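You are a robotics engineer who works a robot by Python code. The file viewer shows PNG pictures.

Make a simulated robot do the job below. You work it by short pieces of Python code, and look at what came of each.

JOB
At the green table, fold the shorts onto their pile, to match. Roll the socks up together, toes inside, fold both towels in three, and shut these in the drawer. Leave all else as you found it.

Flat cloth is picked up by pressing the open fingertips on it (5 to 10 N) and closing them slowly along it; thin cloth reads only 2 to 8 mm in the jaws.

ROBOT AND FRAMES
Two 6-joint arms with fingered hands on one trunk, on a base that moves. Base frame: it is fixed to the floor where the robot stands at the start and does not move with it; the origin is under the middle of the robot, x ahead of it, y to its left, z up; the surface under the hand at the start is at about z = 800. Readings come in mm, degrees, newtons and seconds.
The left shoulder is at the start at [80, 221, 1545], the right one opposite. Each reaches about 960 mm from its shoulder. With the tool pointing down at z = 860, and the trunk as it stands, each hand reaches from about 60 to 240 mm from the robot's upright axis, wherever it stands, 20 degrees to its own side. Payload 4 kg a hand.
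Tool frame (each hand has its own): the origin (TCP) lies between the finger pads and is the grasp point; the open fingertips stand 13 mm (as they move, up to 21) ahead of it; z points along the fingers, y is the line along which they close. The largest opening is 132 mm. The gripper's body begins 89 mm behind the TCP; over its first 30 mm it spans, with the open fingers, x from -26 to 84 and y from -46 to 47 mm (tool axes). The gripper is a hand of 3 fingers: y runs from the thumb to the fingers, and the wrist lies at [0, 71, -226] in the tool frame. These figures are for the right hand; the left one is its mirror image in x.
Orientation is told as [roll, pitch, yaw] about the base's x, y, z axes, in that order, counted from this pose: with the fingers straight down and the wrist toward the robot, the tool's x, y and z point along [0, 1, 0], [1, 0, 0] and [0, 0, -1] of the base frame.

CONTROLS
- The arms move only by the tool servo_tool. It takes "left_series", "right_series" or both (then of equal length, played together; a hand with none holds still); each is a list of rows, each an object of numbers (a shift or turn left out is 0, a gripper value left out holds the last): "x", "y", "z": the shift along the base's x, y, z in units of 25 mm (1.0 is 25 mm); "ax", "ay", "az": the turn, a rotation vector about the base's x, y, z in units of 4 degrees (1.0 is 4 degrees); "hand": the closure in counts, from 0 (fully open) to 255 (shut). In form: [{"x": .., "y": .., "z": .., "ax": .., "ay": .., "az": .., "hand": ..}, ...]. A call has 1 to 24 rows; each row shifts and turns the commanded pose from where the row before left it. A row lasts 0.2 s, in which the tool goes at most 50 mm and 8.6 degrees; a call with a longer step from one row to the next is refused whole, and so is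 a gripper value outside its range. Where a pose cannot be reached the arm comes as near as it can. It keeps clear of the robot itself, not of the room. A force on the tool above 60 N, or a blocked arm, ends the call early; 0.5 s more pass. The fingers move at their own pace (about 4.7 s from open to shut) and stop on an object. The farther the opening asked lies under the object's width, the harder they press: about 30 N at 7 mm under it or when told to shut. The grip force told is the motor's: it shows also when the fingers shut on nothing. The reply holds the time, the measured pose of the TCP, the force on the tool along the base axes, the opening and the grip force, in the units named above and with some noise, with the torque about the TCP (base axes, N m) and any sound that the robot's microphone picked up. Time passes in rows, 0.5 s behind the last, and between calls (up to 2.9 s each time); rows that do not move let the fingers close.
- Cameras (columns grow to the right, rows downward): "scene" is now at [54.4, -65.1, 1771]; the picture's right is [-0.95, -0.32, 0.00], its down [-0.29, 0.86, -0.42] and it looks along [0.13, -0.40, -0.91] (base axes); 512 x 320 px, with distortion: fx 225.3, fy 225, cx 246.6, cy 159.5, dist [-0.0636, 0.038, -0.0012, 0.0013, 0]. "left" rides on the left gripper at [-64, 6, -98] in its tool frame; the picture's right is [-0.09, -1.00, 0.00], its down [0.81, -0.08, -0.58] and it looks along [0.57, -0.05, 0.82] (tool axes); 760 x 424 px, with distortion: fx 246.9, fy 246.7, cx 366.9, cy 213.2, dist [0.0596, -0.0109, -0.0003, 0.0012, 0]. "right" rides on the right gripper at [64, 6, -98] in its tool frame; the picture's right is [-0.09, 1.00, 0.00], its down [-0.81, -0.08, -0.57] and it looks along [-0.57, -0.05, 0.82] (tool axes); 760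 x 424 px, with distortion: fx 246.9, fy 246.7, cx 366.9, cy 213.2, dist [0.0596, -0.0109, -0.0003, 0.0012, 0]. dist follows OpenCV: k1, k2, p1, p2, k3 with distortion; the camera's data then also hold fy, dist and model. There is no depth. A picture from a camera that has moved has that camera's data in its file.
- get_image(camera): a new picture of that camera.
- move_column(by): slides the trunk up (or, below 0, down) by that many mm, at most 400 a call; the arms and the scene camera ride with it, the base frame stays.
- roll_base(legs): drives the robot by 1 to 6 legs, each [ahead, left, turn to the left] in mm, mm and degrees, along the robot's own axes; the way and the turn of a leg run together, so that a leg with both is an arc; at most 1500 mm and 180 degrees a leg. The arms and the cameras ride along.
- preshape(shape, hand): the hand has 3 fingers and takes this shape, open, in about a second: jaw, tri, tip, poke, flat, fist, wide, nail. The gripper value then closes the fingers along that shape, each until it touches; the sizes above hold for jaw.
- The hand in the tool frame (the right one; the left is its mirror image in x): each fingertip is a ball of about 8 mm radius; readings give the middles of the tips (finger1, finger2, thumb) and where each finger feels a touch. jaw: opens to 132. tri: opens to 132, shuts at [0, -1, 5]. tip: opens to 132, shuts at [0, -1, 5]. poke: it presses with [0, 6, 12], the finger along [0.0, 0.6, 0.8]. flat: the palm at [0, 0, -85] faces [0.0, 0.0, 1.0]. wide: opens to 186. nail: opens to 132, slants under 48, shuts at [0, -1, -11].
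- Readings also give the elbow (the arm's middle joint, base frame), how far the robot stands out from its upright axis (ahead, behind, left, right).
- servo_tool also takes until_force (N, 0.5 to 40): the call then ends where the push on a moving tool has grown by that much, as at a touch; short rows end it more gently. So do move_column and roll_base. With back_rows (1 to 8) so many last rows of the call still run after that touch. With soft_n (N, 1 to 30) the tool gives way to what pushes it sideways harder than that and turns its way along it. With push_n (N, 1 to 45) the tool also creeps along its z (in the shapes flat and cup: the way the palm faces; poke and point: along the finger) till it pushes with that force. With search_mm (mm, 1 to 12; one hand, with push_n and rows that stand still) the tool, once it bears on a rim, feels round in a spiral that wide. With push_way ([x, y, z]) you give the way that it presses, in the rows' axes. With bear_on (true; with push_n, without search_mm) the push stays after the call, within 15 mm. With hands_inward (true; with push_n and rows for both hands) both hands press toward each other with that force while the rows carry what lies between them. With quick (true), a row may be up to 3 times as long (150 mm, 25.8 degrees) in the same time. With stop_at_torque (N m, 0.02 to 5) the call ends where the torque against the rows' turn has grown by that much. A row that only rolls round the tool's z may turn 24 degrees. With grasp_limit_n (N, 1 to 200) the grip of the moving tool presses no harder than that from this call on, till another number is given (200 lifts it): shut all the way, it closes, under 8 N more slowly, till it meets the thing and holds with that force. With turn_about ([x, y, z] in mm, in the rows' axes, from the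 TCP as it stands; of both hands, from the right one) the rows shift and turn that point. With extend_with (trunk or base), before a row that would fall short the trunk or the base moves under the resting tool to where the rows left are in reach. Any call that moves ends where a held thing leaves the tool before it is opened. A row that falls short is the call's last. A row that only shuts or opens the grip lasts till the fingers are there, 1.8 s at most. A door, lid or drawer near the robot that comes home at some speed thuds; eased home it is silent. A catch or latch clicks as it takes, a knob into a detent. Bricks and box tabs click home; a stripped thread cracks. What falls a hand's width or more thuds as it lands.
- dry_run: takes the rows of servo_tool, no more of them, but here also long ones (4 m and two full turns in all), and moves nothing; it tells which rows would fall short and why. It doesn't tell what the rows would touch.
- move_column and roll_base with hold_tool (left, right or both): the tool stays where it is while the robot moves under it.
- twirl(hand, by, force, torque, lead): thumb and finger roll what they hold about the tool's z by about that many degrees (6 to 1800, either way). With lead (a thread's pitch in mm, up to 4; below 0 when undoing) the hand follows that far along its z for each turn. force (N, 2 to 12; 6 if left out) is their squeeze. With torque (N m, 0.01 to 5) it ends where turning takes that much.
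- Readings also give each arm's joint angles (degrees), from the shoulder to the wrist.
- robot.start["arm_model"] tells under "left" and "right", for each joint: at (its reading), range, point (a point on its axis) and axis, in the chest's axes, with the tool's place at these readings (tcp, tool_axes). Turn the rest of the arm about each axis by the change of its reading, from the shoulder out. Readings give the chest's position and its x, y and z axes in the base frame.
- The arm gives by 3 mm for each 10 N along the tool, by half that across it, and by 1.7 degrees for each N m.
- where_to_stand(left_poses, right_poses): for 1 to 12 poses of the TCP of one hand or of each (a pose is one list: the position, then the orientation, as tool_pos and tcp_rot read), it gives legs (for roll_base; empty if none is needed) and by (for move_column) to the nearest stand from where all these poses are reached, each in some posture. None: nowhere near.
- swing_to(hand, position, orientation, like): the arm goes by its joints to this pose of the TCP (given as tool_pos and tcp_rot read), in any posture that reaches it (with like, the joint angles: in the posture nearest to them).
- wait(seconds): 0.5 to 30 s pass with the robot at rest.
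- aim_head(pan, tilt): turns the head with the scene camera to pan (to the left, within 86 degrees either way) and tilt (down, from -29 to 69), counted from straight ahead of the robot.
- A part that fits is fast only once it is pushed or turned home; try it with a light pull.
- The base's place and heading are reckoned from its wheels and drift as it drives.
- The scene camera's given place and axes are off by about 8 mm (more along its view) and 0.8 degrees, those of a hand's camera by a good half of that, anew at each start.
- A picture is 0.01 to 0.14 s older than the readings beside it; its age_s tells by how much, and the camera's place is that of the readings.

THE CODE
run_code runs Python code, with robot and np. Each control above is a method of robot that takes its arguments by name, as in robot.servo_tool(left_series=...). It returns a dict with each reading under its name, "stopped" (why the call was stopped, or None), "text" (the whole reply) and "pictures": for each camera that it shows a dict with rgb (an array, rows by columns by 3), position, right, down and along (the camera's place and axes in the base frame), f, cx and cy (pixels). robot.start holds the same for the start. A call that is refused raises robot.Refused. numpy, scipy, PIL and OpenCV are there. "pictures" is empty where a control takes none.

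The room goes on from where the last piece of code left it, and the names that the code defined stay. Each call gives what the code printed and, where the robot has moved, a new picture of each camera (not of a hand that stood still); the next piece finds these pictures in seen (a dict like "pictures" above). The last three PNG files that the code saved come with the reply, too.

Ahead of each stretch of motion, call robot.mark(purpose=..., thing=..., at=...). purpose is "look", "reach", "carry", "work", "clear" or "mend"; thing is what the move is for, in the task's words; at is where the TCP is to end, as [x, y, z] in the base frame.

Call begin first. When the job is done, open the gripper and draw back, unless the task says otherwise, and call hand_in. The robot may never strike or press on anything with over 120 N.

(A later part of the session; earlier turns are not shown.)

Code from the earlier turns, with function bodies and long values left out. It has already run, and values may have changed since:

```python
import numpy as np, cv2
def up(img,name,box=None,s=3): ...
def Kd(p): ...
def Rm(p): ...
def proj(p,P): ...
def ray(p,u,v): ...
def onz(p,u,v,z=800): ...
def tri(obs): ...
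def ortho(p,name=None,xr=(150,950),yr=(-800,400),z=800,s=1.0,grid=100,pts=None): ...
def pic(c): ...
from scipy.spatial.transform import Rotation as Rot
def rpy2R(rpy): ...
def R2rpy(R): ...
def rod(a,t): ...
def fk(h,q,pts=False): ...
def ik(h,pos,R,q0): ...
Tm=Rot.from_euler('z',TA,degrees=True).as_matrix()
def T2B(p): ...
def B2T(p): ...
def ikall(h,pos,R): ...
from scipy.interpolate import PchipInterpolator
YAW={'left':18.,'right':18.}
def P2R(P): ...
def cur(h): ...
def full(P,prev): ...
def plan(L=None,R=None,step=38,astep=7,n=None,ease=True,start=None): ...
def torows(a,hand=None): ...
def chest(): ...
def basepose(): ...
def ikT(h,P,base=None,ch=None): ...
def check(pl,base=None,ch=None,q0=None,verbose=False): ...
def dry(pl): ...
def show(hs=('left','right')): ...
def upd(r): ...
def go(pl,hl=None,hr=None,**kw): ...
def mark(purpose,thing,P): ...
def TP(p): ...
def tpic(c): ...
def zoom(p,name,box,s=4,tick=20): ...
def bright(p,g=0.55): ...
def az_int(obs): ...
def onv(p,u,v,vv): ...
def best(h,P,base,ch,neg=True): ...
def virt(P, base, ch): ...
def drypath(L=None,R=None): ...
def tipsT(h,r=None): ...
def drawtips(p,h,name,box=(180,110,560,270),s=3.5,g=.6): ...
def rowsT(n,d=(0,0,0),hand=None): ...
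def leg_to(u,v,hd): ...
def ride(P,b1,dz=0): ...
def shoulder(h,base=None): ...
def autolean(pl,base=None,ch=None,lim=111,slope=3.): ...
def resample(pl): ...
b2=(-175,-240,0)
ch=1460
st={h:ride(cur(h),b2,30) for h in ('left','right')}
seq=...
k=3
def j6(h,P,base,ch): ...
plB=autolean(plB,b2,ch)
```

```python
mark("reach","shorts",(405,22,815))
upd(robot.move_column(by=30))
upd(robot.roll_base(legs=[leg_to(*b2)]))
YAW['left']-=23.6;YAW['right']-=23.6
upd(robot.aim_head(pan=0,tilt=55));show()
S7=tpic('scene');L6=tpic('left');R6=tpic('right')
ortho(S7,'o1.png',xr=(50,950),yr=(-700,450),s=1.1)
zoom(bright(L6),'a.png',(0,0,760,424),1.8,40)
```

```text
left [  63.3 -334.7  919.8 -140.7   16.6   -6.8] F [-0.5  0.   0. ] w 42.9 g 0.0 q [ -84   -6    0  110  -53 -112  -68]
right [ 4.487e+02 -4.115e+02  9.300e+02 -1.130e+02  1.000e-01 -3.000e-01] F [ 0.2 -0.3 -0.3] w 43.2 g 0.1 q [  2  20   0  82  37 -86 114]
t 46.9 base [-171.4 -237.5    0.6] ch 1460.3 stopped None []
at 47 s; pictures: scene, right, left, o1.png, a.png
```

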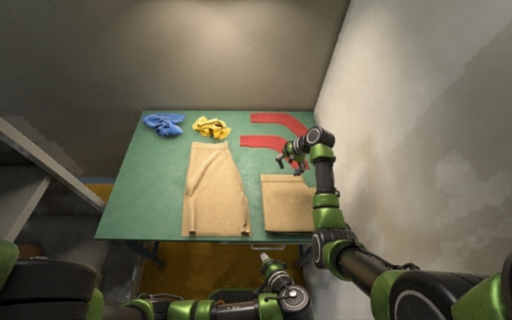

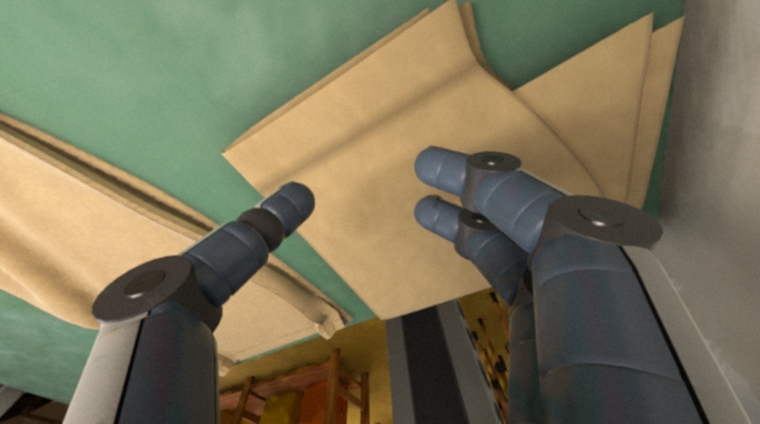

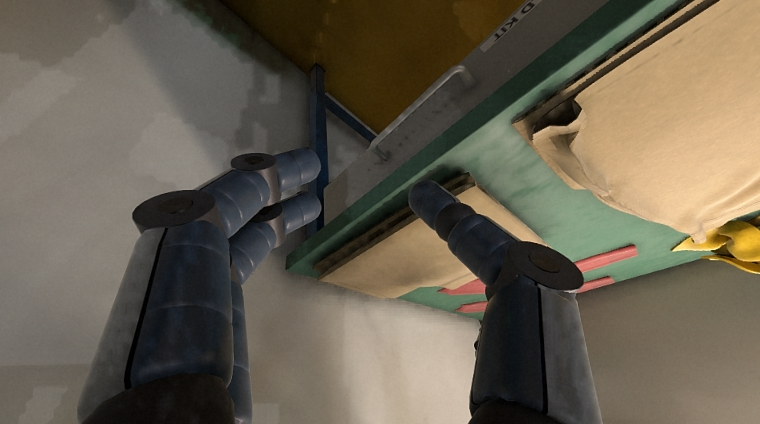

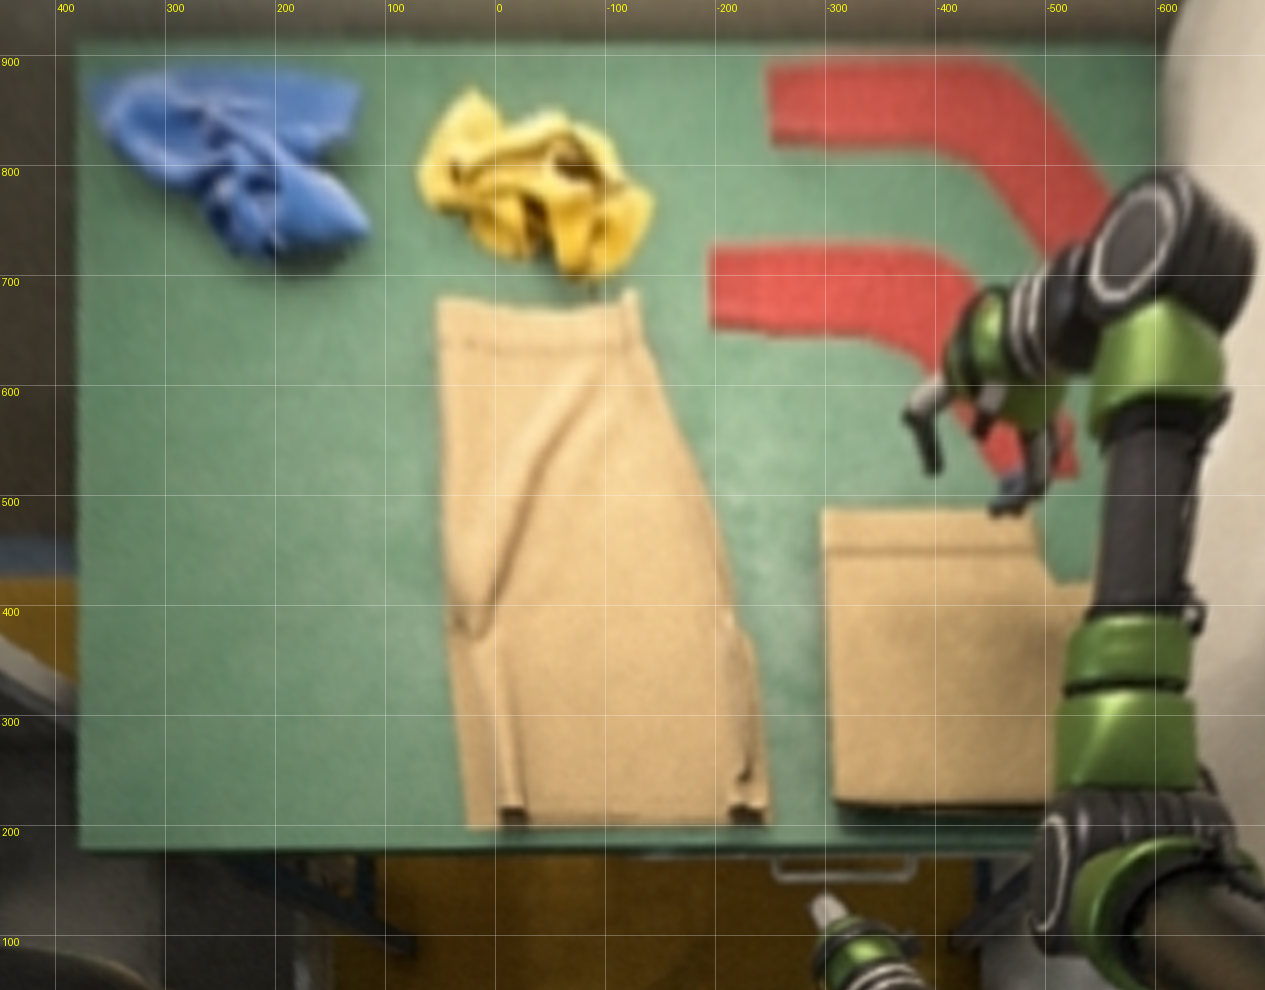

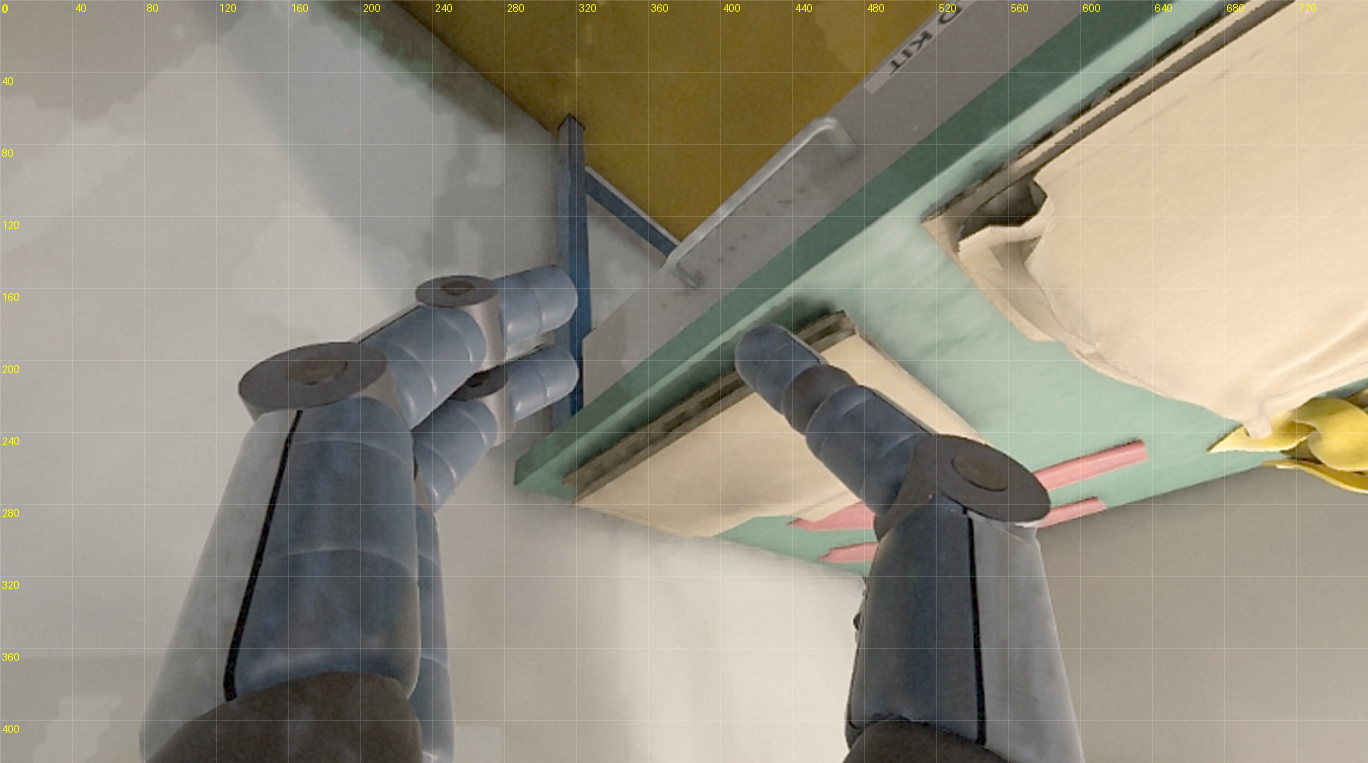

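```python
plB=plan(L=[(220,-200,905,-70,22,-8),(330,-70,895,10,22,-3),(405,26,870,90,0,-8)],R=[(440,-340,915,-45,20,3),(425,-260,900,25,22,8),(405,-200,870,90,0,6)])
plB=autolean(plB);check(plB)
go(plB,hl=165,hr=165);show()
S8=tpic('scene');L7=tpic('left');R7=tpic('right')
ortho(L7,'o1.png',xr=(280,500),yr=(-100,150),s=3.5,grid=25,z=806)
ortho(R7,'o2.png',xr=(300,520),yr=(-330,-80),s=3.5,grid=25,z=803)
ortho(R6,'o3.png',xr=(150,550),yr=(-650,-150),s=2,grid=50,z=830)
```

```text
left margins [3, 4, 4, 4, 4, 4, 4, 4, 4, 4, 4, 4, 4, 4, 4, 4, 4, 4, 5, 4, 5, 4, 4, 4, 4, 4, 4, 4, 4, 4, 4, 6, 8, 10, 12, 13] end q [  16.   23.    0.   66.   47. -101.   78.]
right margins [29, 28, 27, 25, 23, 21, 19, 17, 15, 13, 11, 9, 7, 6, 4, 4, 4, 4, 4, 4, 4, 4, 4, 4, 4, 4, 4, 4, 4, 5, 6, 7, 8, 10, 12, 12] end q [ -31.   35.    0.   49.  -29. -102.  -60.]
  >> left joints allow a turn about the tool's z of: [160.0, -170.0]
  >> right joints allow a turn about the tool's z of: [150.0, -190.0]
  >> left joints allow a turn about the tool's z of: [30.0, -90.0]
  >> right joints allow a turn about the tool's z of: [230.0, -110.0]
left [405.2  26.3 869.9  89.9  -0.   -8.1] F [-0.3 -0.1 -0.6] w 46.4 g 0.0 q [  16   22    0   67   47 -102   78]
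right [ 4.051e+02 -1.994e+02  8.697e+02  8.980e+01 -2.000e-01  5.700e+00] F [ 0.3 -0.5 -0.2] w 46.4 g 0.1 q [ -31   34    0   50  -29 -103  -60]
t 56.0 base [-171.4 -237.5    0.6] ch 1460.3 stopped None []
at 56 s; pictures: scene, right, left, o1.png, o2.png, o3.png
```

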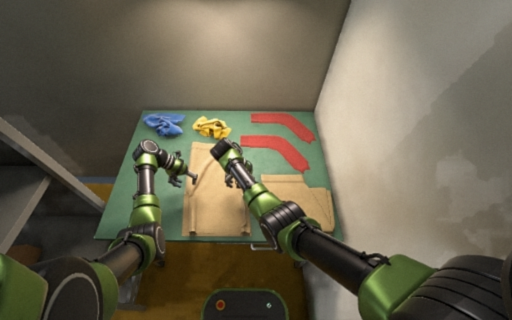

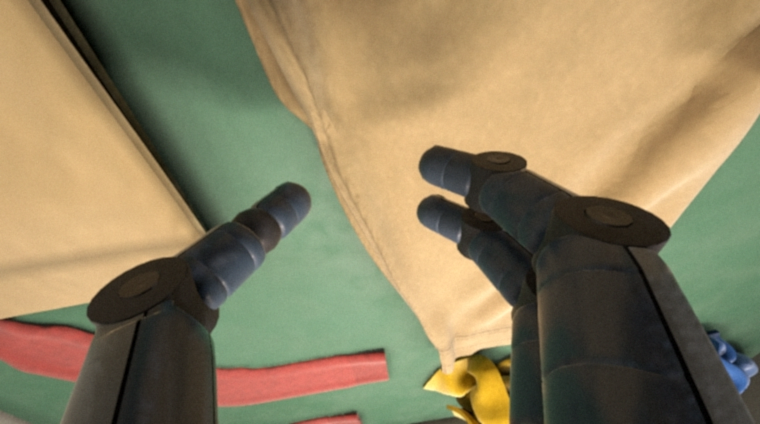

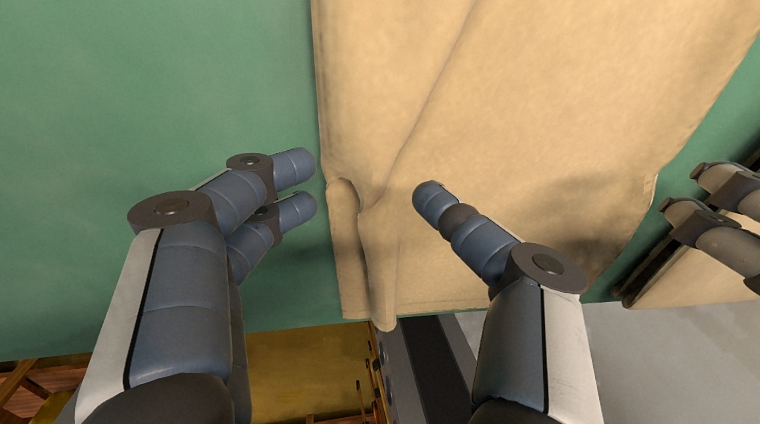

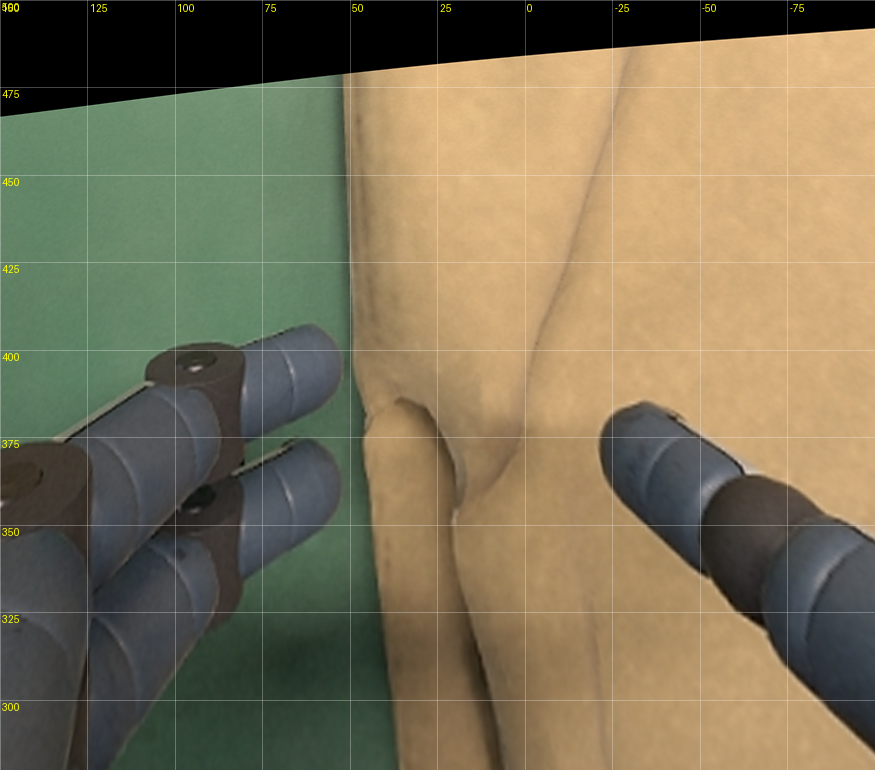

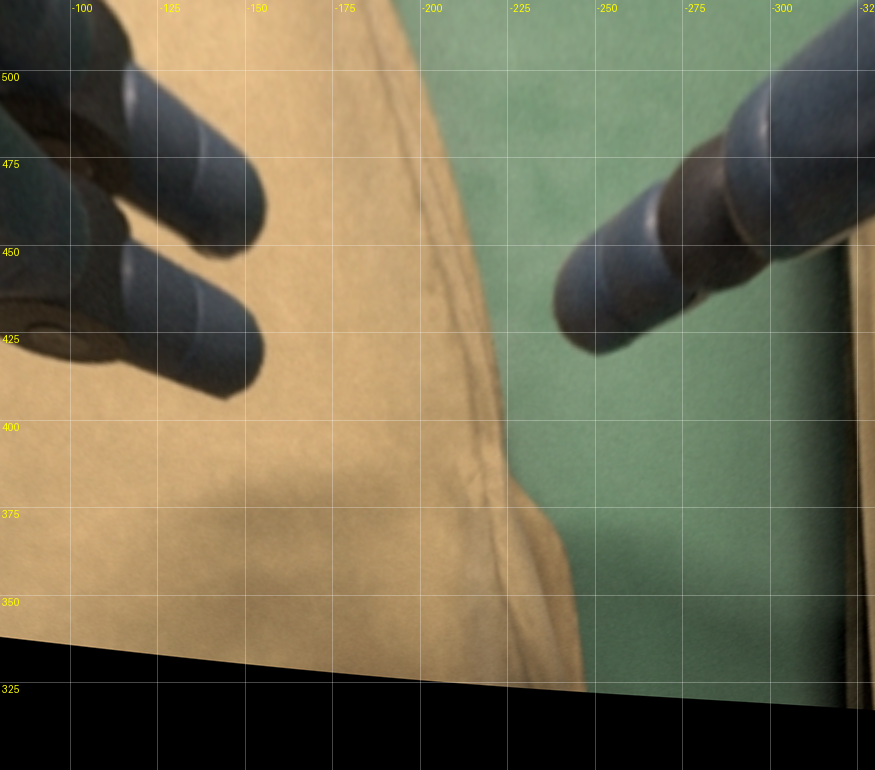

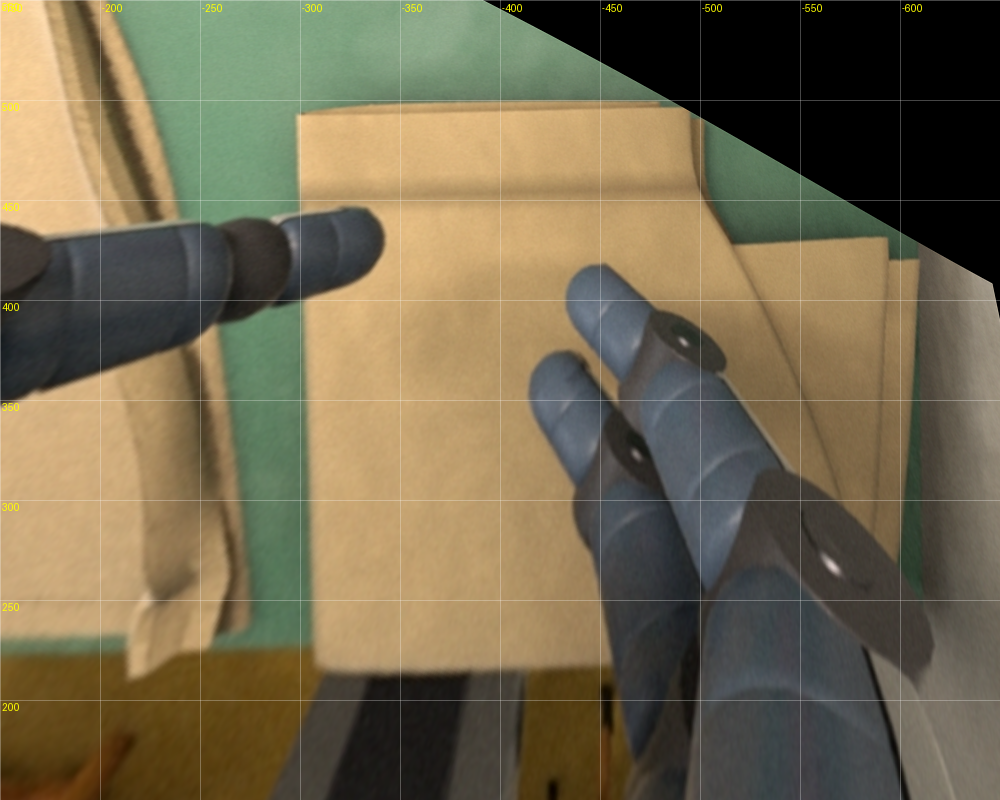

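```python
go(plan(L=[(407,27,824)],R=[(405,-203,824)],step=16))
upd(robot.servo_tool(left_series=rowsT(5),right_series=rowsT(5),push_n=8));show()
print(tipsT('left').round(),tipsT('right').round())
L3=tpic('left');R3=tpic('right')
zoom(bright(L3,.8),'a.png',(160,80,580,320),2.5);zoom(R3,'b.png',(160,80,580,320),2.5)
```

```text
>> left joints allow a turn about the tool's z of: [250.0, -90.0]
  >> right joints allow a turn about the tool's z of: [20.0, -110.0]
  >> left_mean force: [-0.22, 0.97, 4.48]
  >> left_touch: [[-12.3, 31.2, 14.5], [11.6, 31.3, 13.7], -]
  >> right_mean force: [-0.57, -0.17, 4.06]
  >> right_touch: [-, -, [0.8, -34.4, 13.9]]
  >> left joints allow a turn about the tool's z of: [250.0, -90.0]
  >> right joints allow a turn about the tool's z of: [10.0, -110.0]
left [406.9  25.8 818.2  90.   -0.   -7.5] F [-1.8  1.8  8.3] w 47.4 g 0.1 q [ 15  25   0  54  45 -94  71]
right [ 4.054e+02 -2.025e+02  8.168e+02  8.970e+01 -1.000e-01  5.200e+00] F [-1.9 -1.   8.7] w 47.4 g 0.0 q [-31  41   0  30 -29 -90 -53]
t 58.9 base [-171.5 -237.5    0.6] ch 1460.4 stopped None [('left_touch', [[-12.3, 31.2, 14.5], [11.6, 31.3, 13.7], None]), ('right_touch', [None, None, [0.8, -34.4, 13.9]])]
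[[419.  56. 809.]
 [394.  56. 809.]
 [407.  -6. 818.]] [[ 394. -171.  815.]
 [ 418. -171.  815.]
 [ 406. -234.  811.]]
at 59 s; pictures: scene, right, left, a.png, b.png
```

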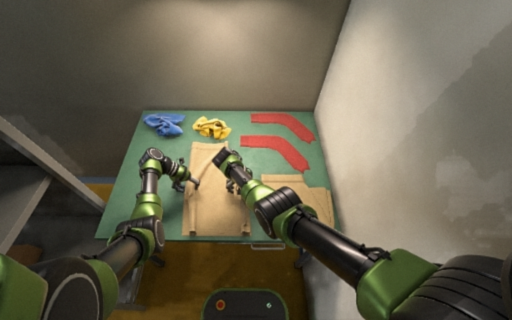

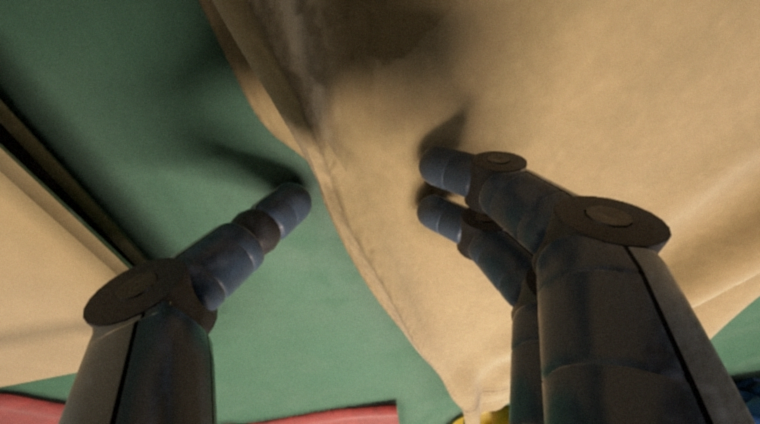

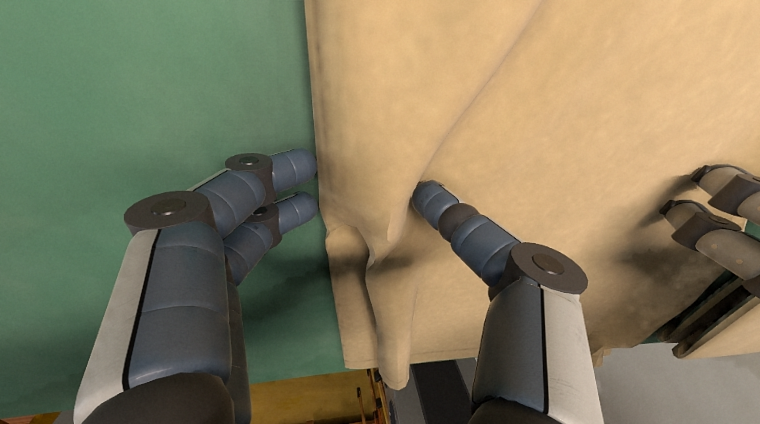

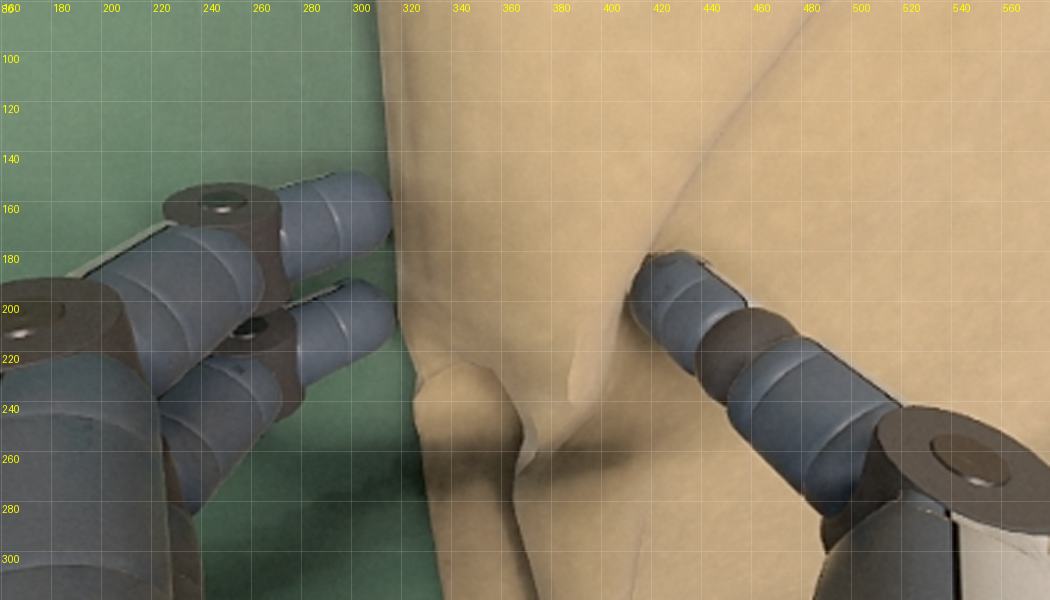

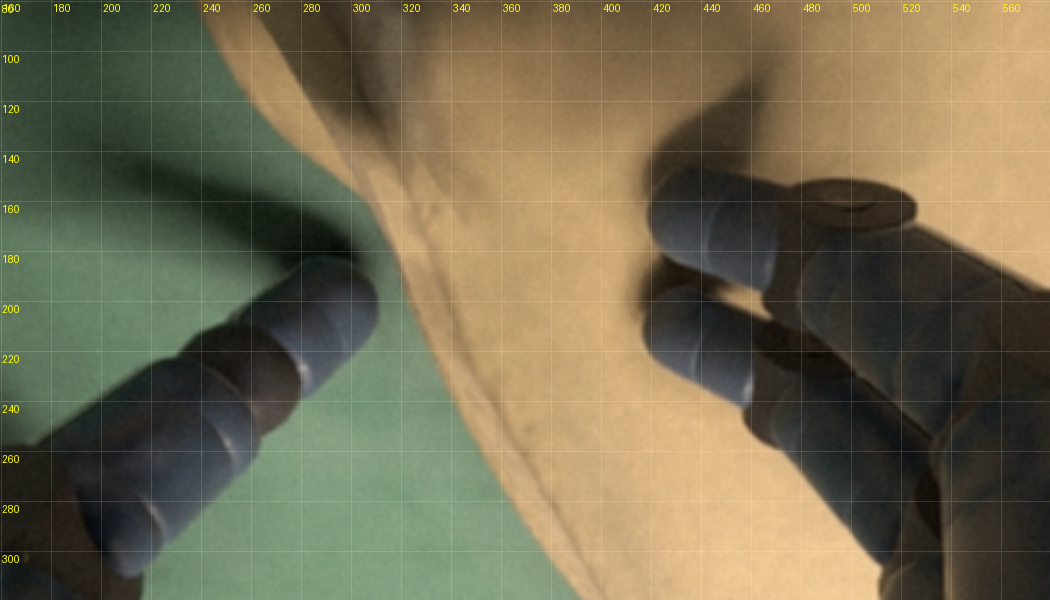

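```python
def addrot(rows,tv=0,tu=0,yaw=0,n=None,i0=0):
    n=n or len(rows);w=Tm@np.array([tv,-tu,yaw])/4/n
    for r_ in rows[i0:i0+n]: r_.update(ax=round(float(w[0]),4),ay=round(float(w[1]),4),az=round(float(w[2]),4))
    return rows
Ls=addrot(rowsT(3,hand=165),tv=4.5)+rowsT(10,(0,-19,0),(165,255))+rowsT(3,hand=255)
Rs=addrot(rowsT(3,hand=165),tv=-2.5)+rowsT(10,(0,19,0),(165,255))+rowsT(3,hand=255)
upd(robot.servo_tool(left_series=Ls,right_series=Rs,push_n=8));show()
print(tipsT('left').round(),tipsT('right').round())
L3=tpic('left');R3=tpic('right')
zoom(bright(L3,.8),'a.png',(160,80,580,320),2.5);zoom(R3,'b.png',(160,80,580,320),2.5)
```

```text
>> right hand out of reach, approached as far as the arm can: row 7 (row 7: the arm is stretched; short by 1.0 mm and 0.0 degrees)
  >> left joints allow a turn about the tool's z of: [260.0, -90.0]
  >> right joints allow a turn about the tool's z of: [0.0, 0.0]
left [ 4.070e+02  1.830e+01  8.144e+02  9.000e+01  1.000e-01 -3.400e+00] F [-0.2  1.8 10.4] w 15.7 g 2.0 q [ 13  23   0  57  42 -92  74]
right [ 406.1 -194.5  814.3   89.9    0.     3.7] F [0.5 0.5 7.3] w 12.8 g 2.1 q [-32  48   0  14 -30 -85 -48]
t 61.0 base [-171.4 -237.5    0.6] ch 1460.5 stopped None []
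[[419.  29. 811.]
 [395.  30. 811.]
 [407.   7. 814.]] [[ 393. -185.  813.]
 [ 418. -185.  812.]
 [ 406. -205.  811.]]
at 61 s; pictures: scene, right, left, a.png, b.png
```

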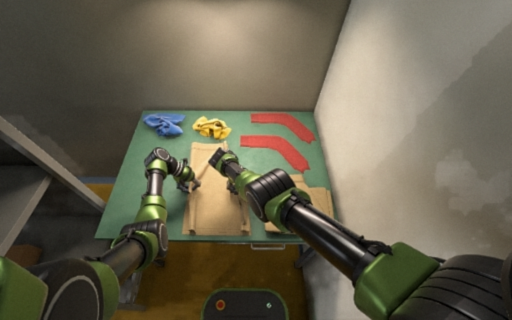

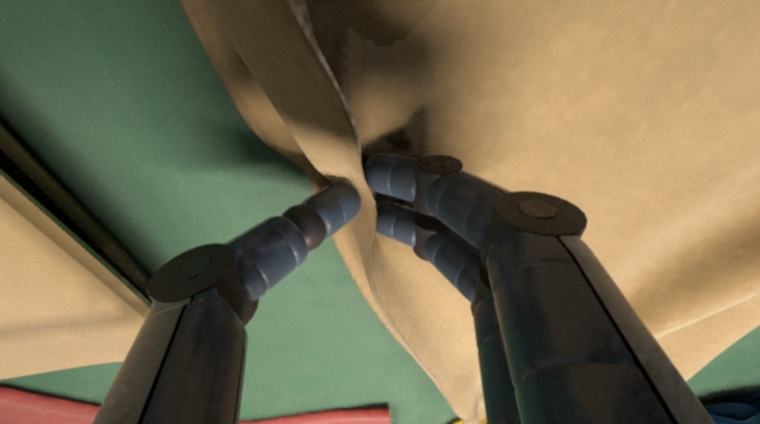

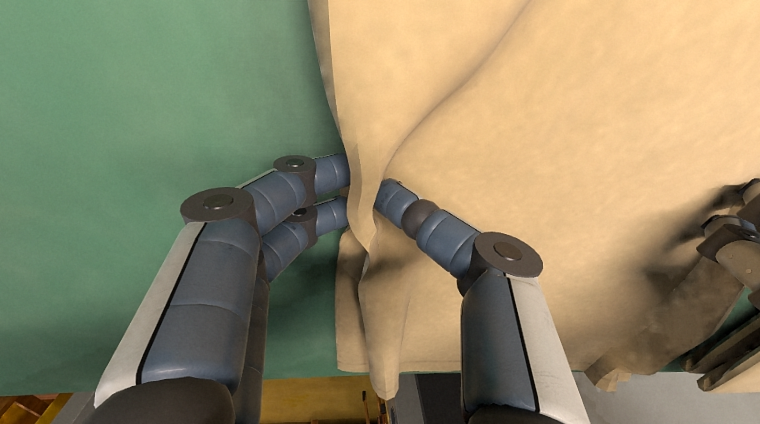

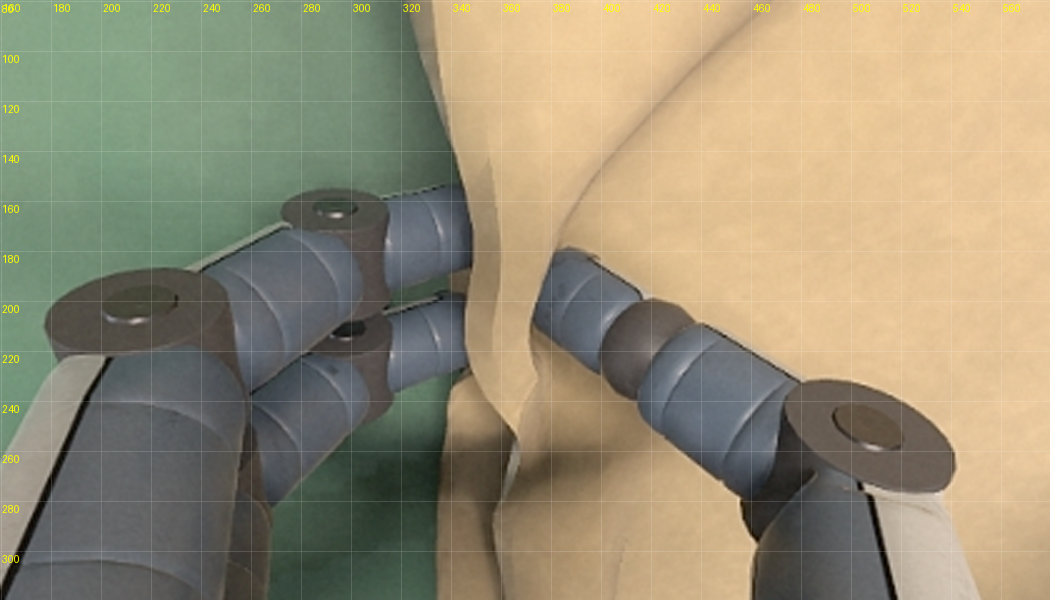

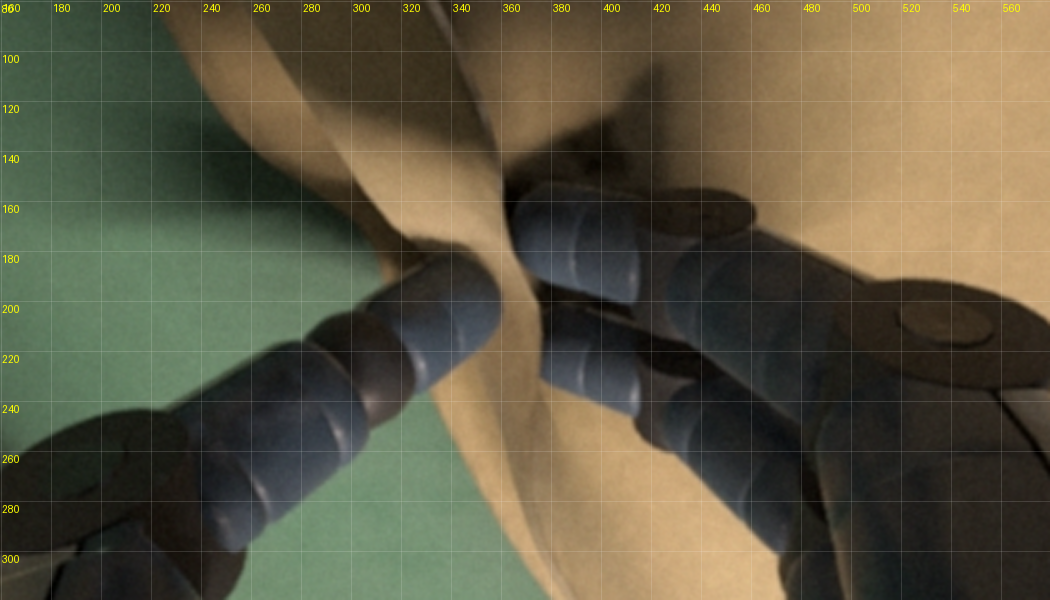

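```python
upd(robot.move_column(by=-25,hold_tool='both'))
upd(robot.servo_tool(left_series=rowsT(3,(0,-3,0),255)+rowsT(2,hand=255),right_series=rowsT(3,(0,3,0),255)+rowsT(2,hand=255),push_n=8));show()
mark("carry","shorts",(220,-525,865))
pl=plan(L=[(407,10,860,90,6,-8)],R=[(406,-186,860,90,6,8)],step=15);go(pl);show()
L3=tpic('left');R3=tpic('right')
zoom(bright(L3,.8),'a.png',(340,80,760,424),2.5);zoom(R3,'b.png',(130,0,580,424),2.2)
```

```text
>> right hand out of reach, approached as far as the arm can: row 1
  >> right hand out of reach, approached as far as the arm can: row 3 (row 3: the arm is stretched; short by 0.0 mm and 0.0 degrees)
  >> left joints allow a turn about the tool's z of: [260.0, -90.0]
  >> right joints allow a turn about the tool's z of: [0.0, 0.0]
left [407.4  15.4 815.1  90.   -0.   -3.4] F [-0.4  2.   8.6] w 11.2 g 29.4 q [ 12  23   0  58  42 -92  74]
right [ 405.9 -192.8  814.8   89.9    0.     3.6] F [ 0.3 -0.9  7.6] w 7.7 g 29.7 q [-32  50   0  10 -30 -83 -47]
t 62.7 base [-171.4 -237.6    0.6] ch 1459.6 stopped None []
  >> left joints allow a turn about the tool's z of: [40.0, -90.0]
  >> right joints allow a turn about the tool's z of: [230.0, -110.0]
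left [405.7   8.4 856.   89.9   5.7  -8.1] F [ 0.2  0.2 -0.9] w 10.2 g 29.9 q [ 14  18   0  71  48 -96  75]
right [ 404.3 -186.2  857.5   90.1    6.     7.8] F [-0.4 -0.7 -1.1] w 7.0 g 30.5 q [-33  31   0  55 -30 -99 -55]
t 64.4 base [-171.4 -237.5    0.6] ch 1460.2 stopped None []
at 65 s; pictures: scene, right, left, a.png, b.png
```

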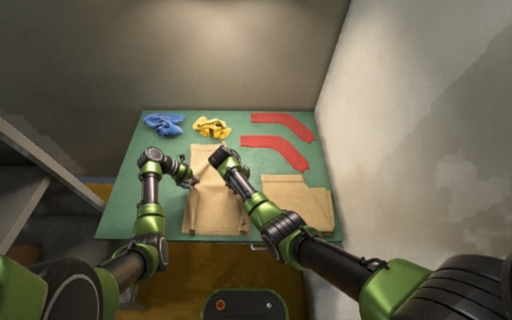

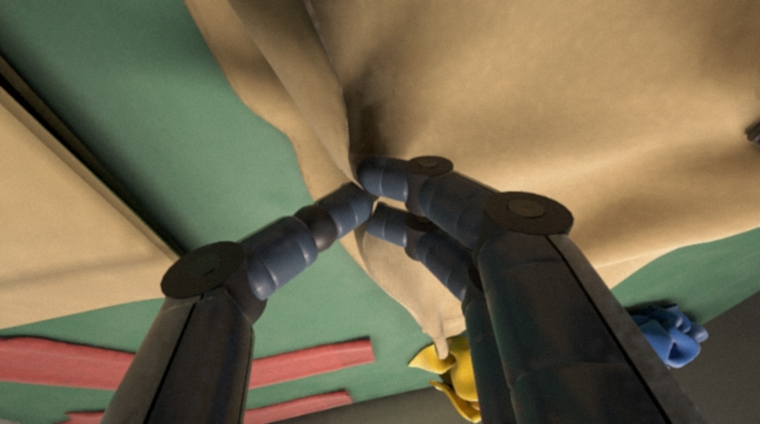

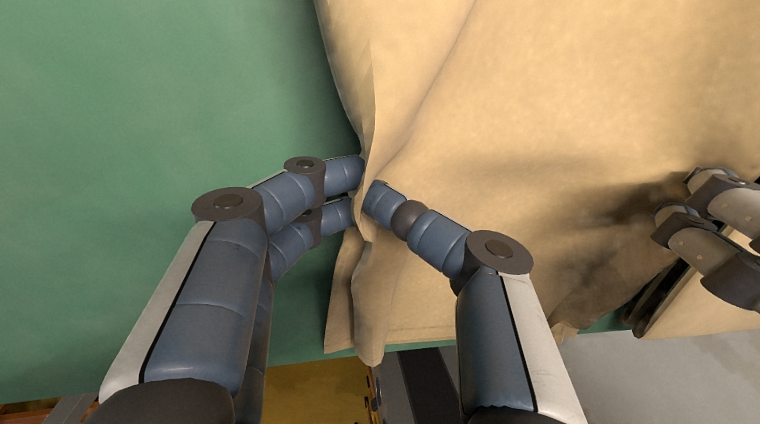

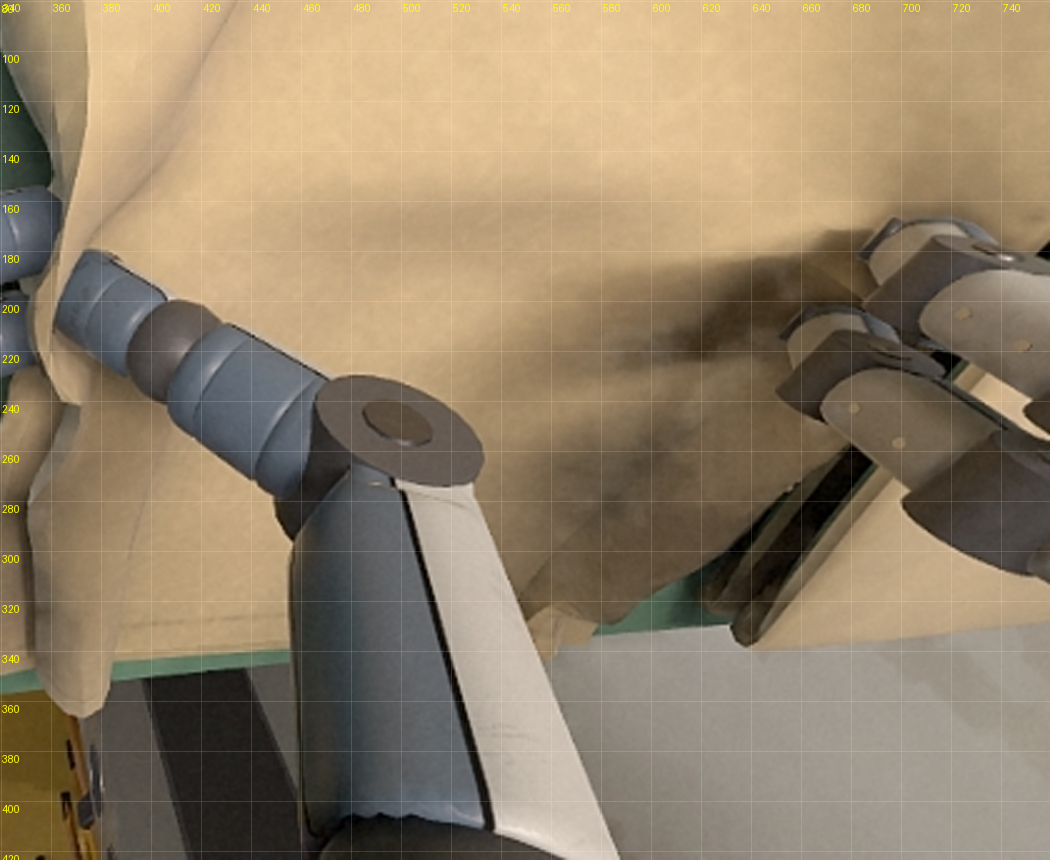

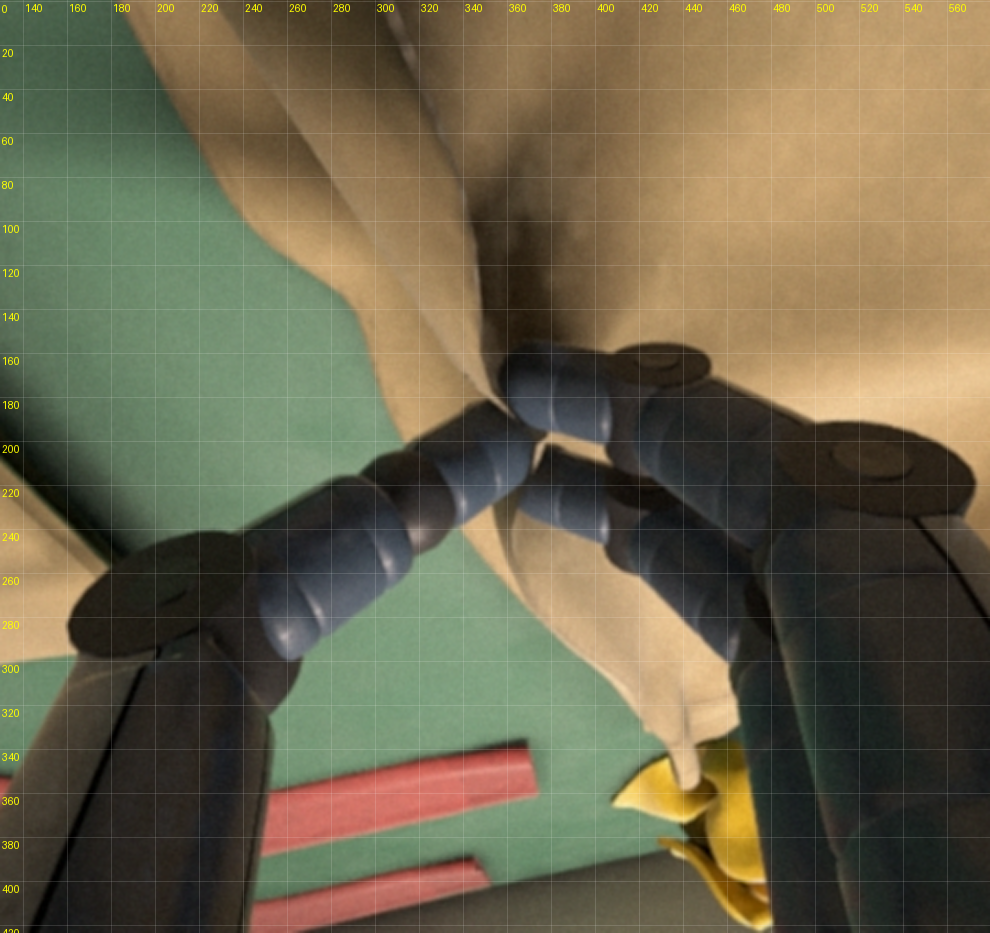

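```python
mark("mend","shorts",(405,-186,815))
upd(robot.move_column(by=-28))
go(plan(R=[(405,-178,821,90,0,3)],step=8))
go(plan(R=[(405,-184,822,90,0,2)],n=5,ease=False),hr=[230,205,180,163,163]);show()
R3=tpic('right');print(tipsT('right').round())
zoom(R3,'b.png',(160,60,580,340),2.5)
ortho(R3,'o2.png',xr=(330,500),yr=(-280,-100),s=4,grid=25,z=803,pts=tipsT('right'))
```

```text
>> right joints allow a turn about the tool's z of: [10.0, -110.0]
  >> right joints allow a turn about the tool's z of: [10.0, -110.0]
left [405.5   8.1 828.5  89.9   5.7  -8.1] F [-0.6  0.4 -0.3] w 10.2 g 30.0 q [ 14  18   0  71  48 -96  75]
right [ 4.050e+02 -1.840e+02  8.218e+02  9.000e+01  2.000e-01  2.000e+00] F [-0.4  0.2  0.4] w 49.6 g 0.1 q [-34  41   0  35 -31 -98 -53]
t 69.1 base [-171.4 -237.5    0.6] ch 1432.5 stopped None []
[[ 393. -149.  818.]
 [ 417. -151.  818.]
 [ 405. -217.  817.]]
at 69 s; pictures: scene, right, left, b.png, o2.png
```

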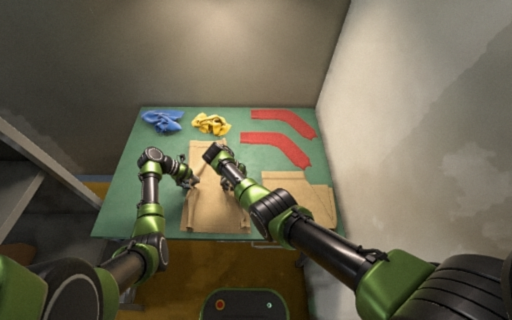

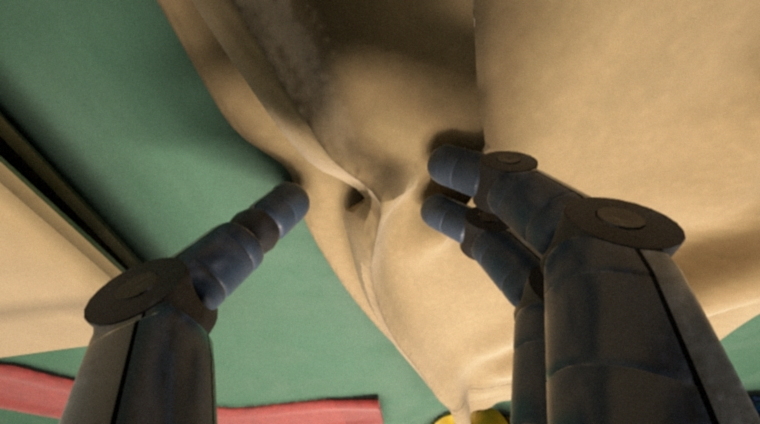

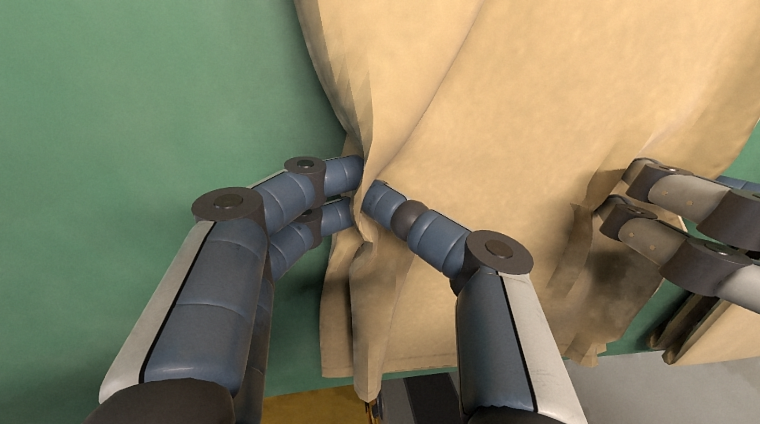

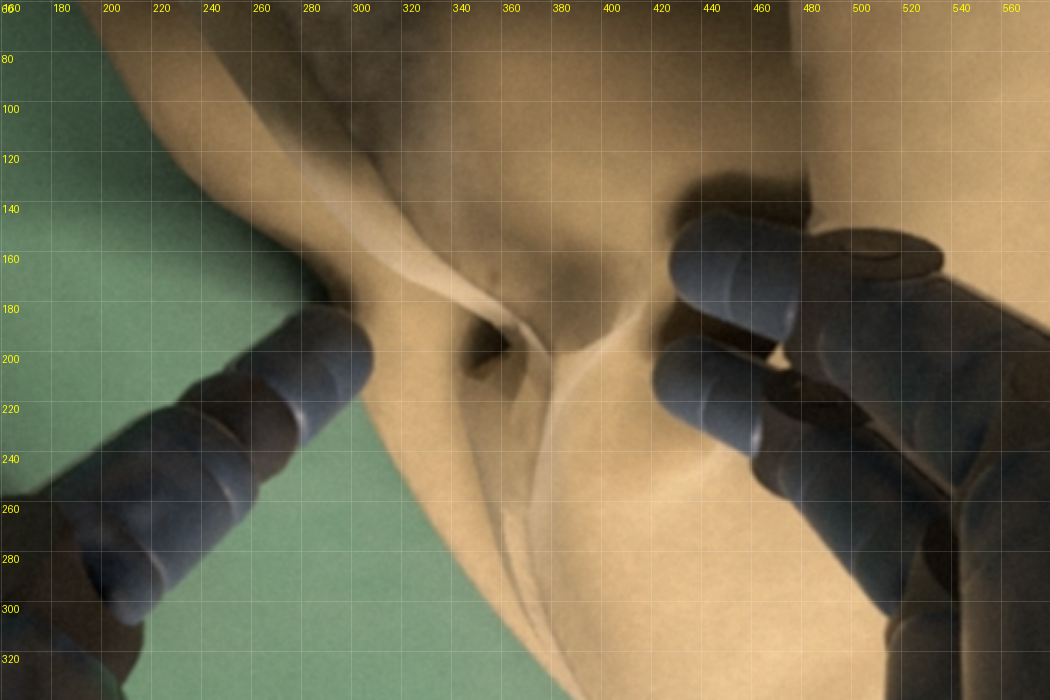

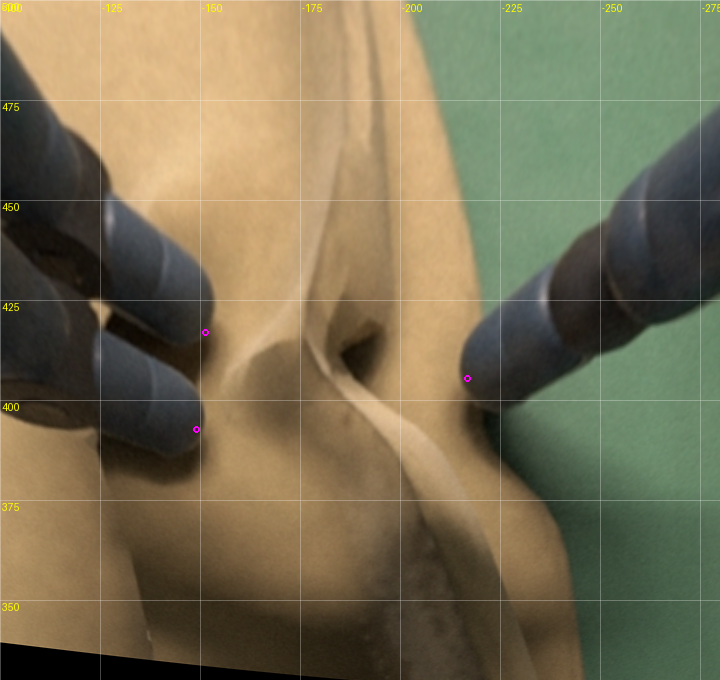

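```python
for P in ((405,-178,812,90,2,1),(405,-160,811,90,2,1)): print(best('right',P,None,1432),best('right',P,None,1424))
go(plan(R=[(405,-178,824,90,2,1)],n=2,ease=False))
upd(robot.move_column(by=-8))
upd(robot.servo_tool(right_series=rowsT(4),push_n=9));show(['right']);print(tipsT('right').round())
R3=tpic('right');zoom(R3,'a.png',(160,60,580,340),2.5)
```

```text
(20, array([-35,  43,   0,  28, -32, -94, -49])) (18, array([-35,  42,   0,  32, -32, -97, -51]))
(-999, None) (18, array([-36,  48,   0,  20, -31, -92, -47]))
  >> right joints allow a turn about the tool's z of: [20.0, -110.0]
  >> left_mean force: [-0.19, -0.28, 0.68]
  >> right_mean force: [-1.59, -0.17, 7.65]
  >> right joints allow a turn about the tool's z of: [10.0, -110.0]
right [ 405.6 -176.8  817.6   90.1    2.1    1.6] F [-1.3 -1.3  8.5] w 47.4 g 0.0 q [-35  41   0  36 -32 -98 -52]
t 72.1 base [-171.4 -237.5    0.6] ch 1424.1 stopped None []
[[ 393. -146.  813.]
 [ 418. -145.  814.]
 [ 406. -210.  813.]]
at 72 s; pictures: scene, right, left, a.png
```

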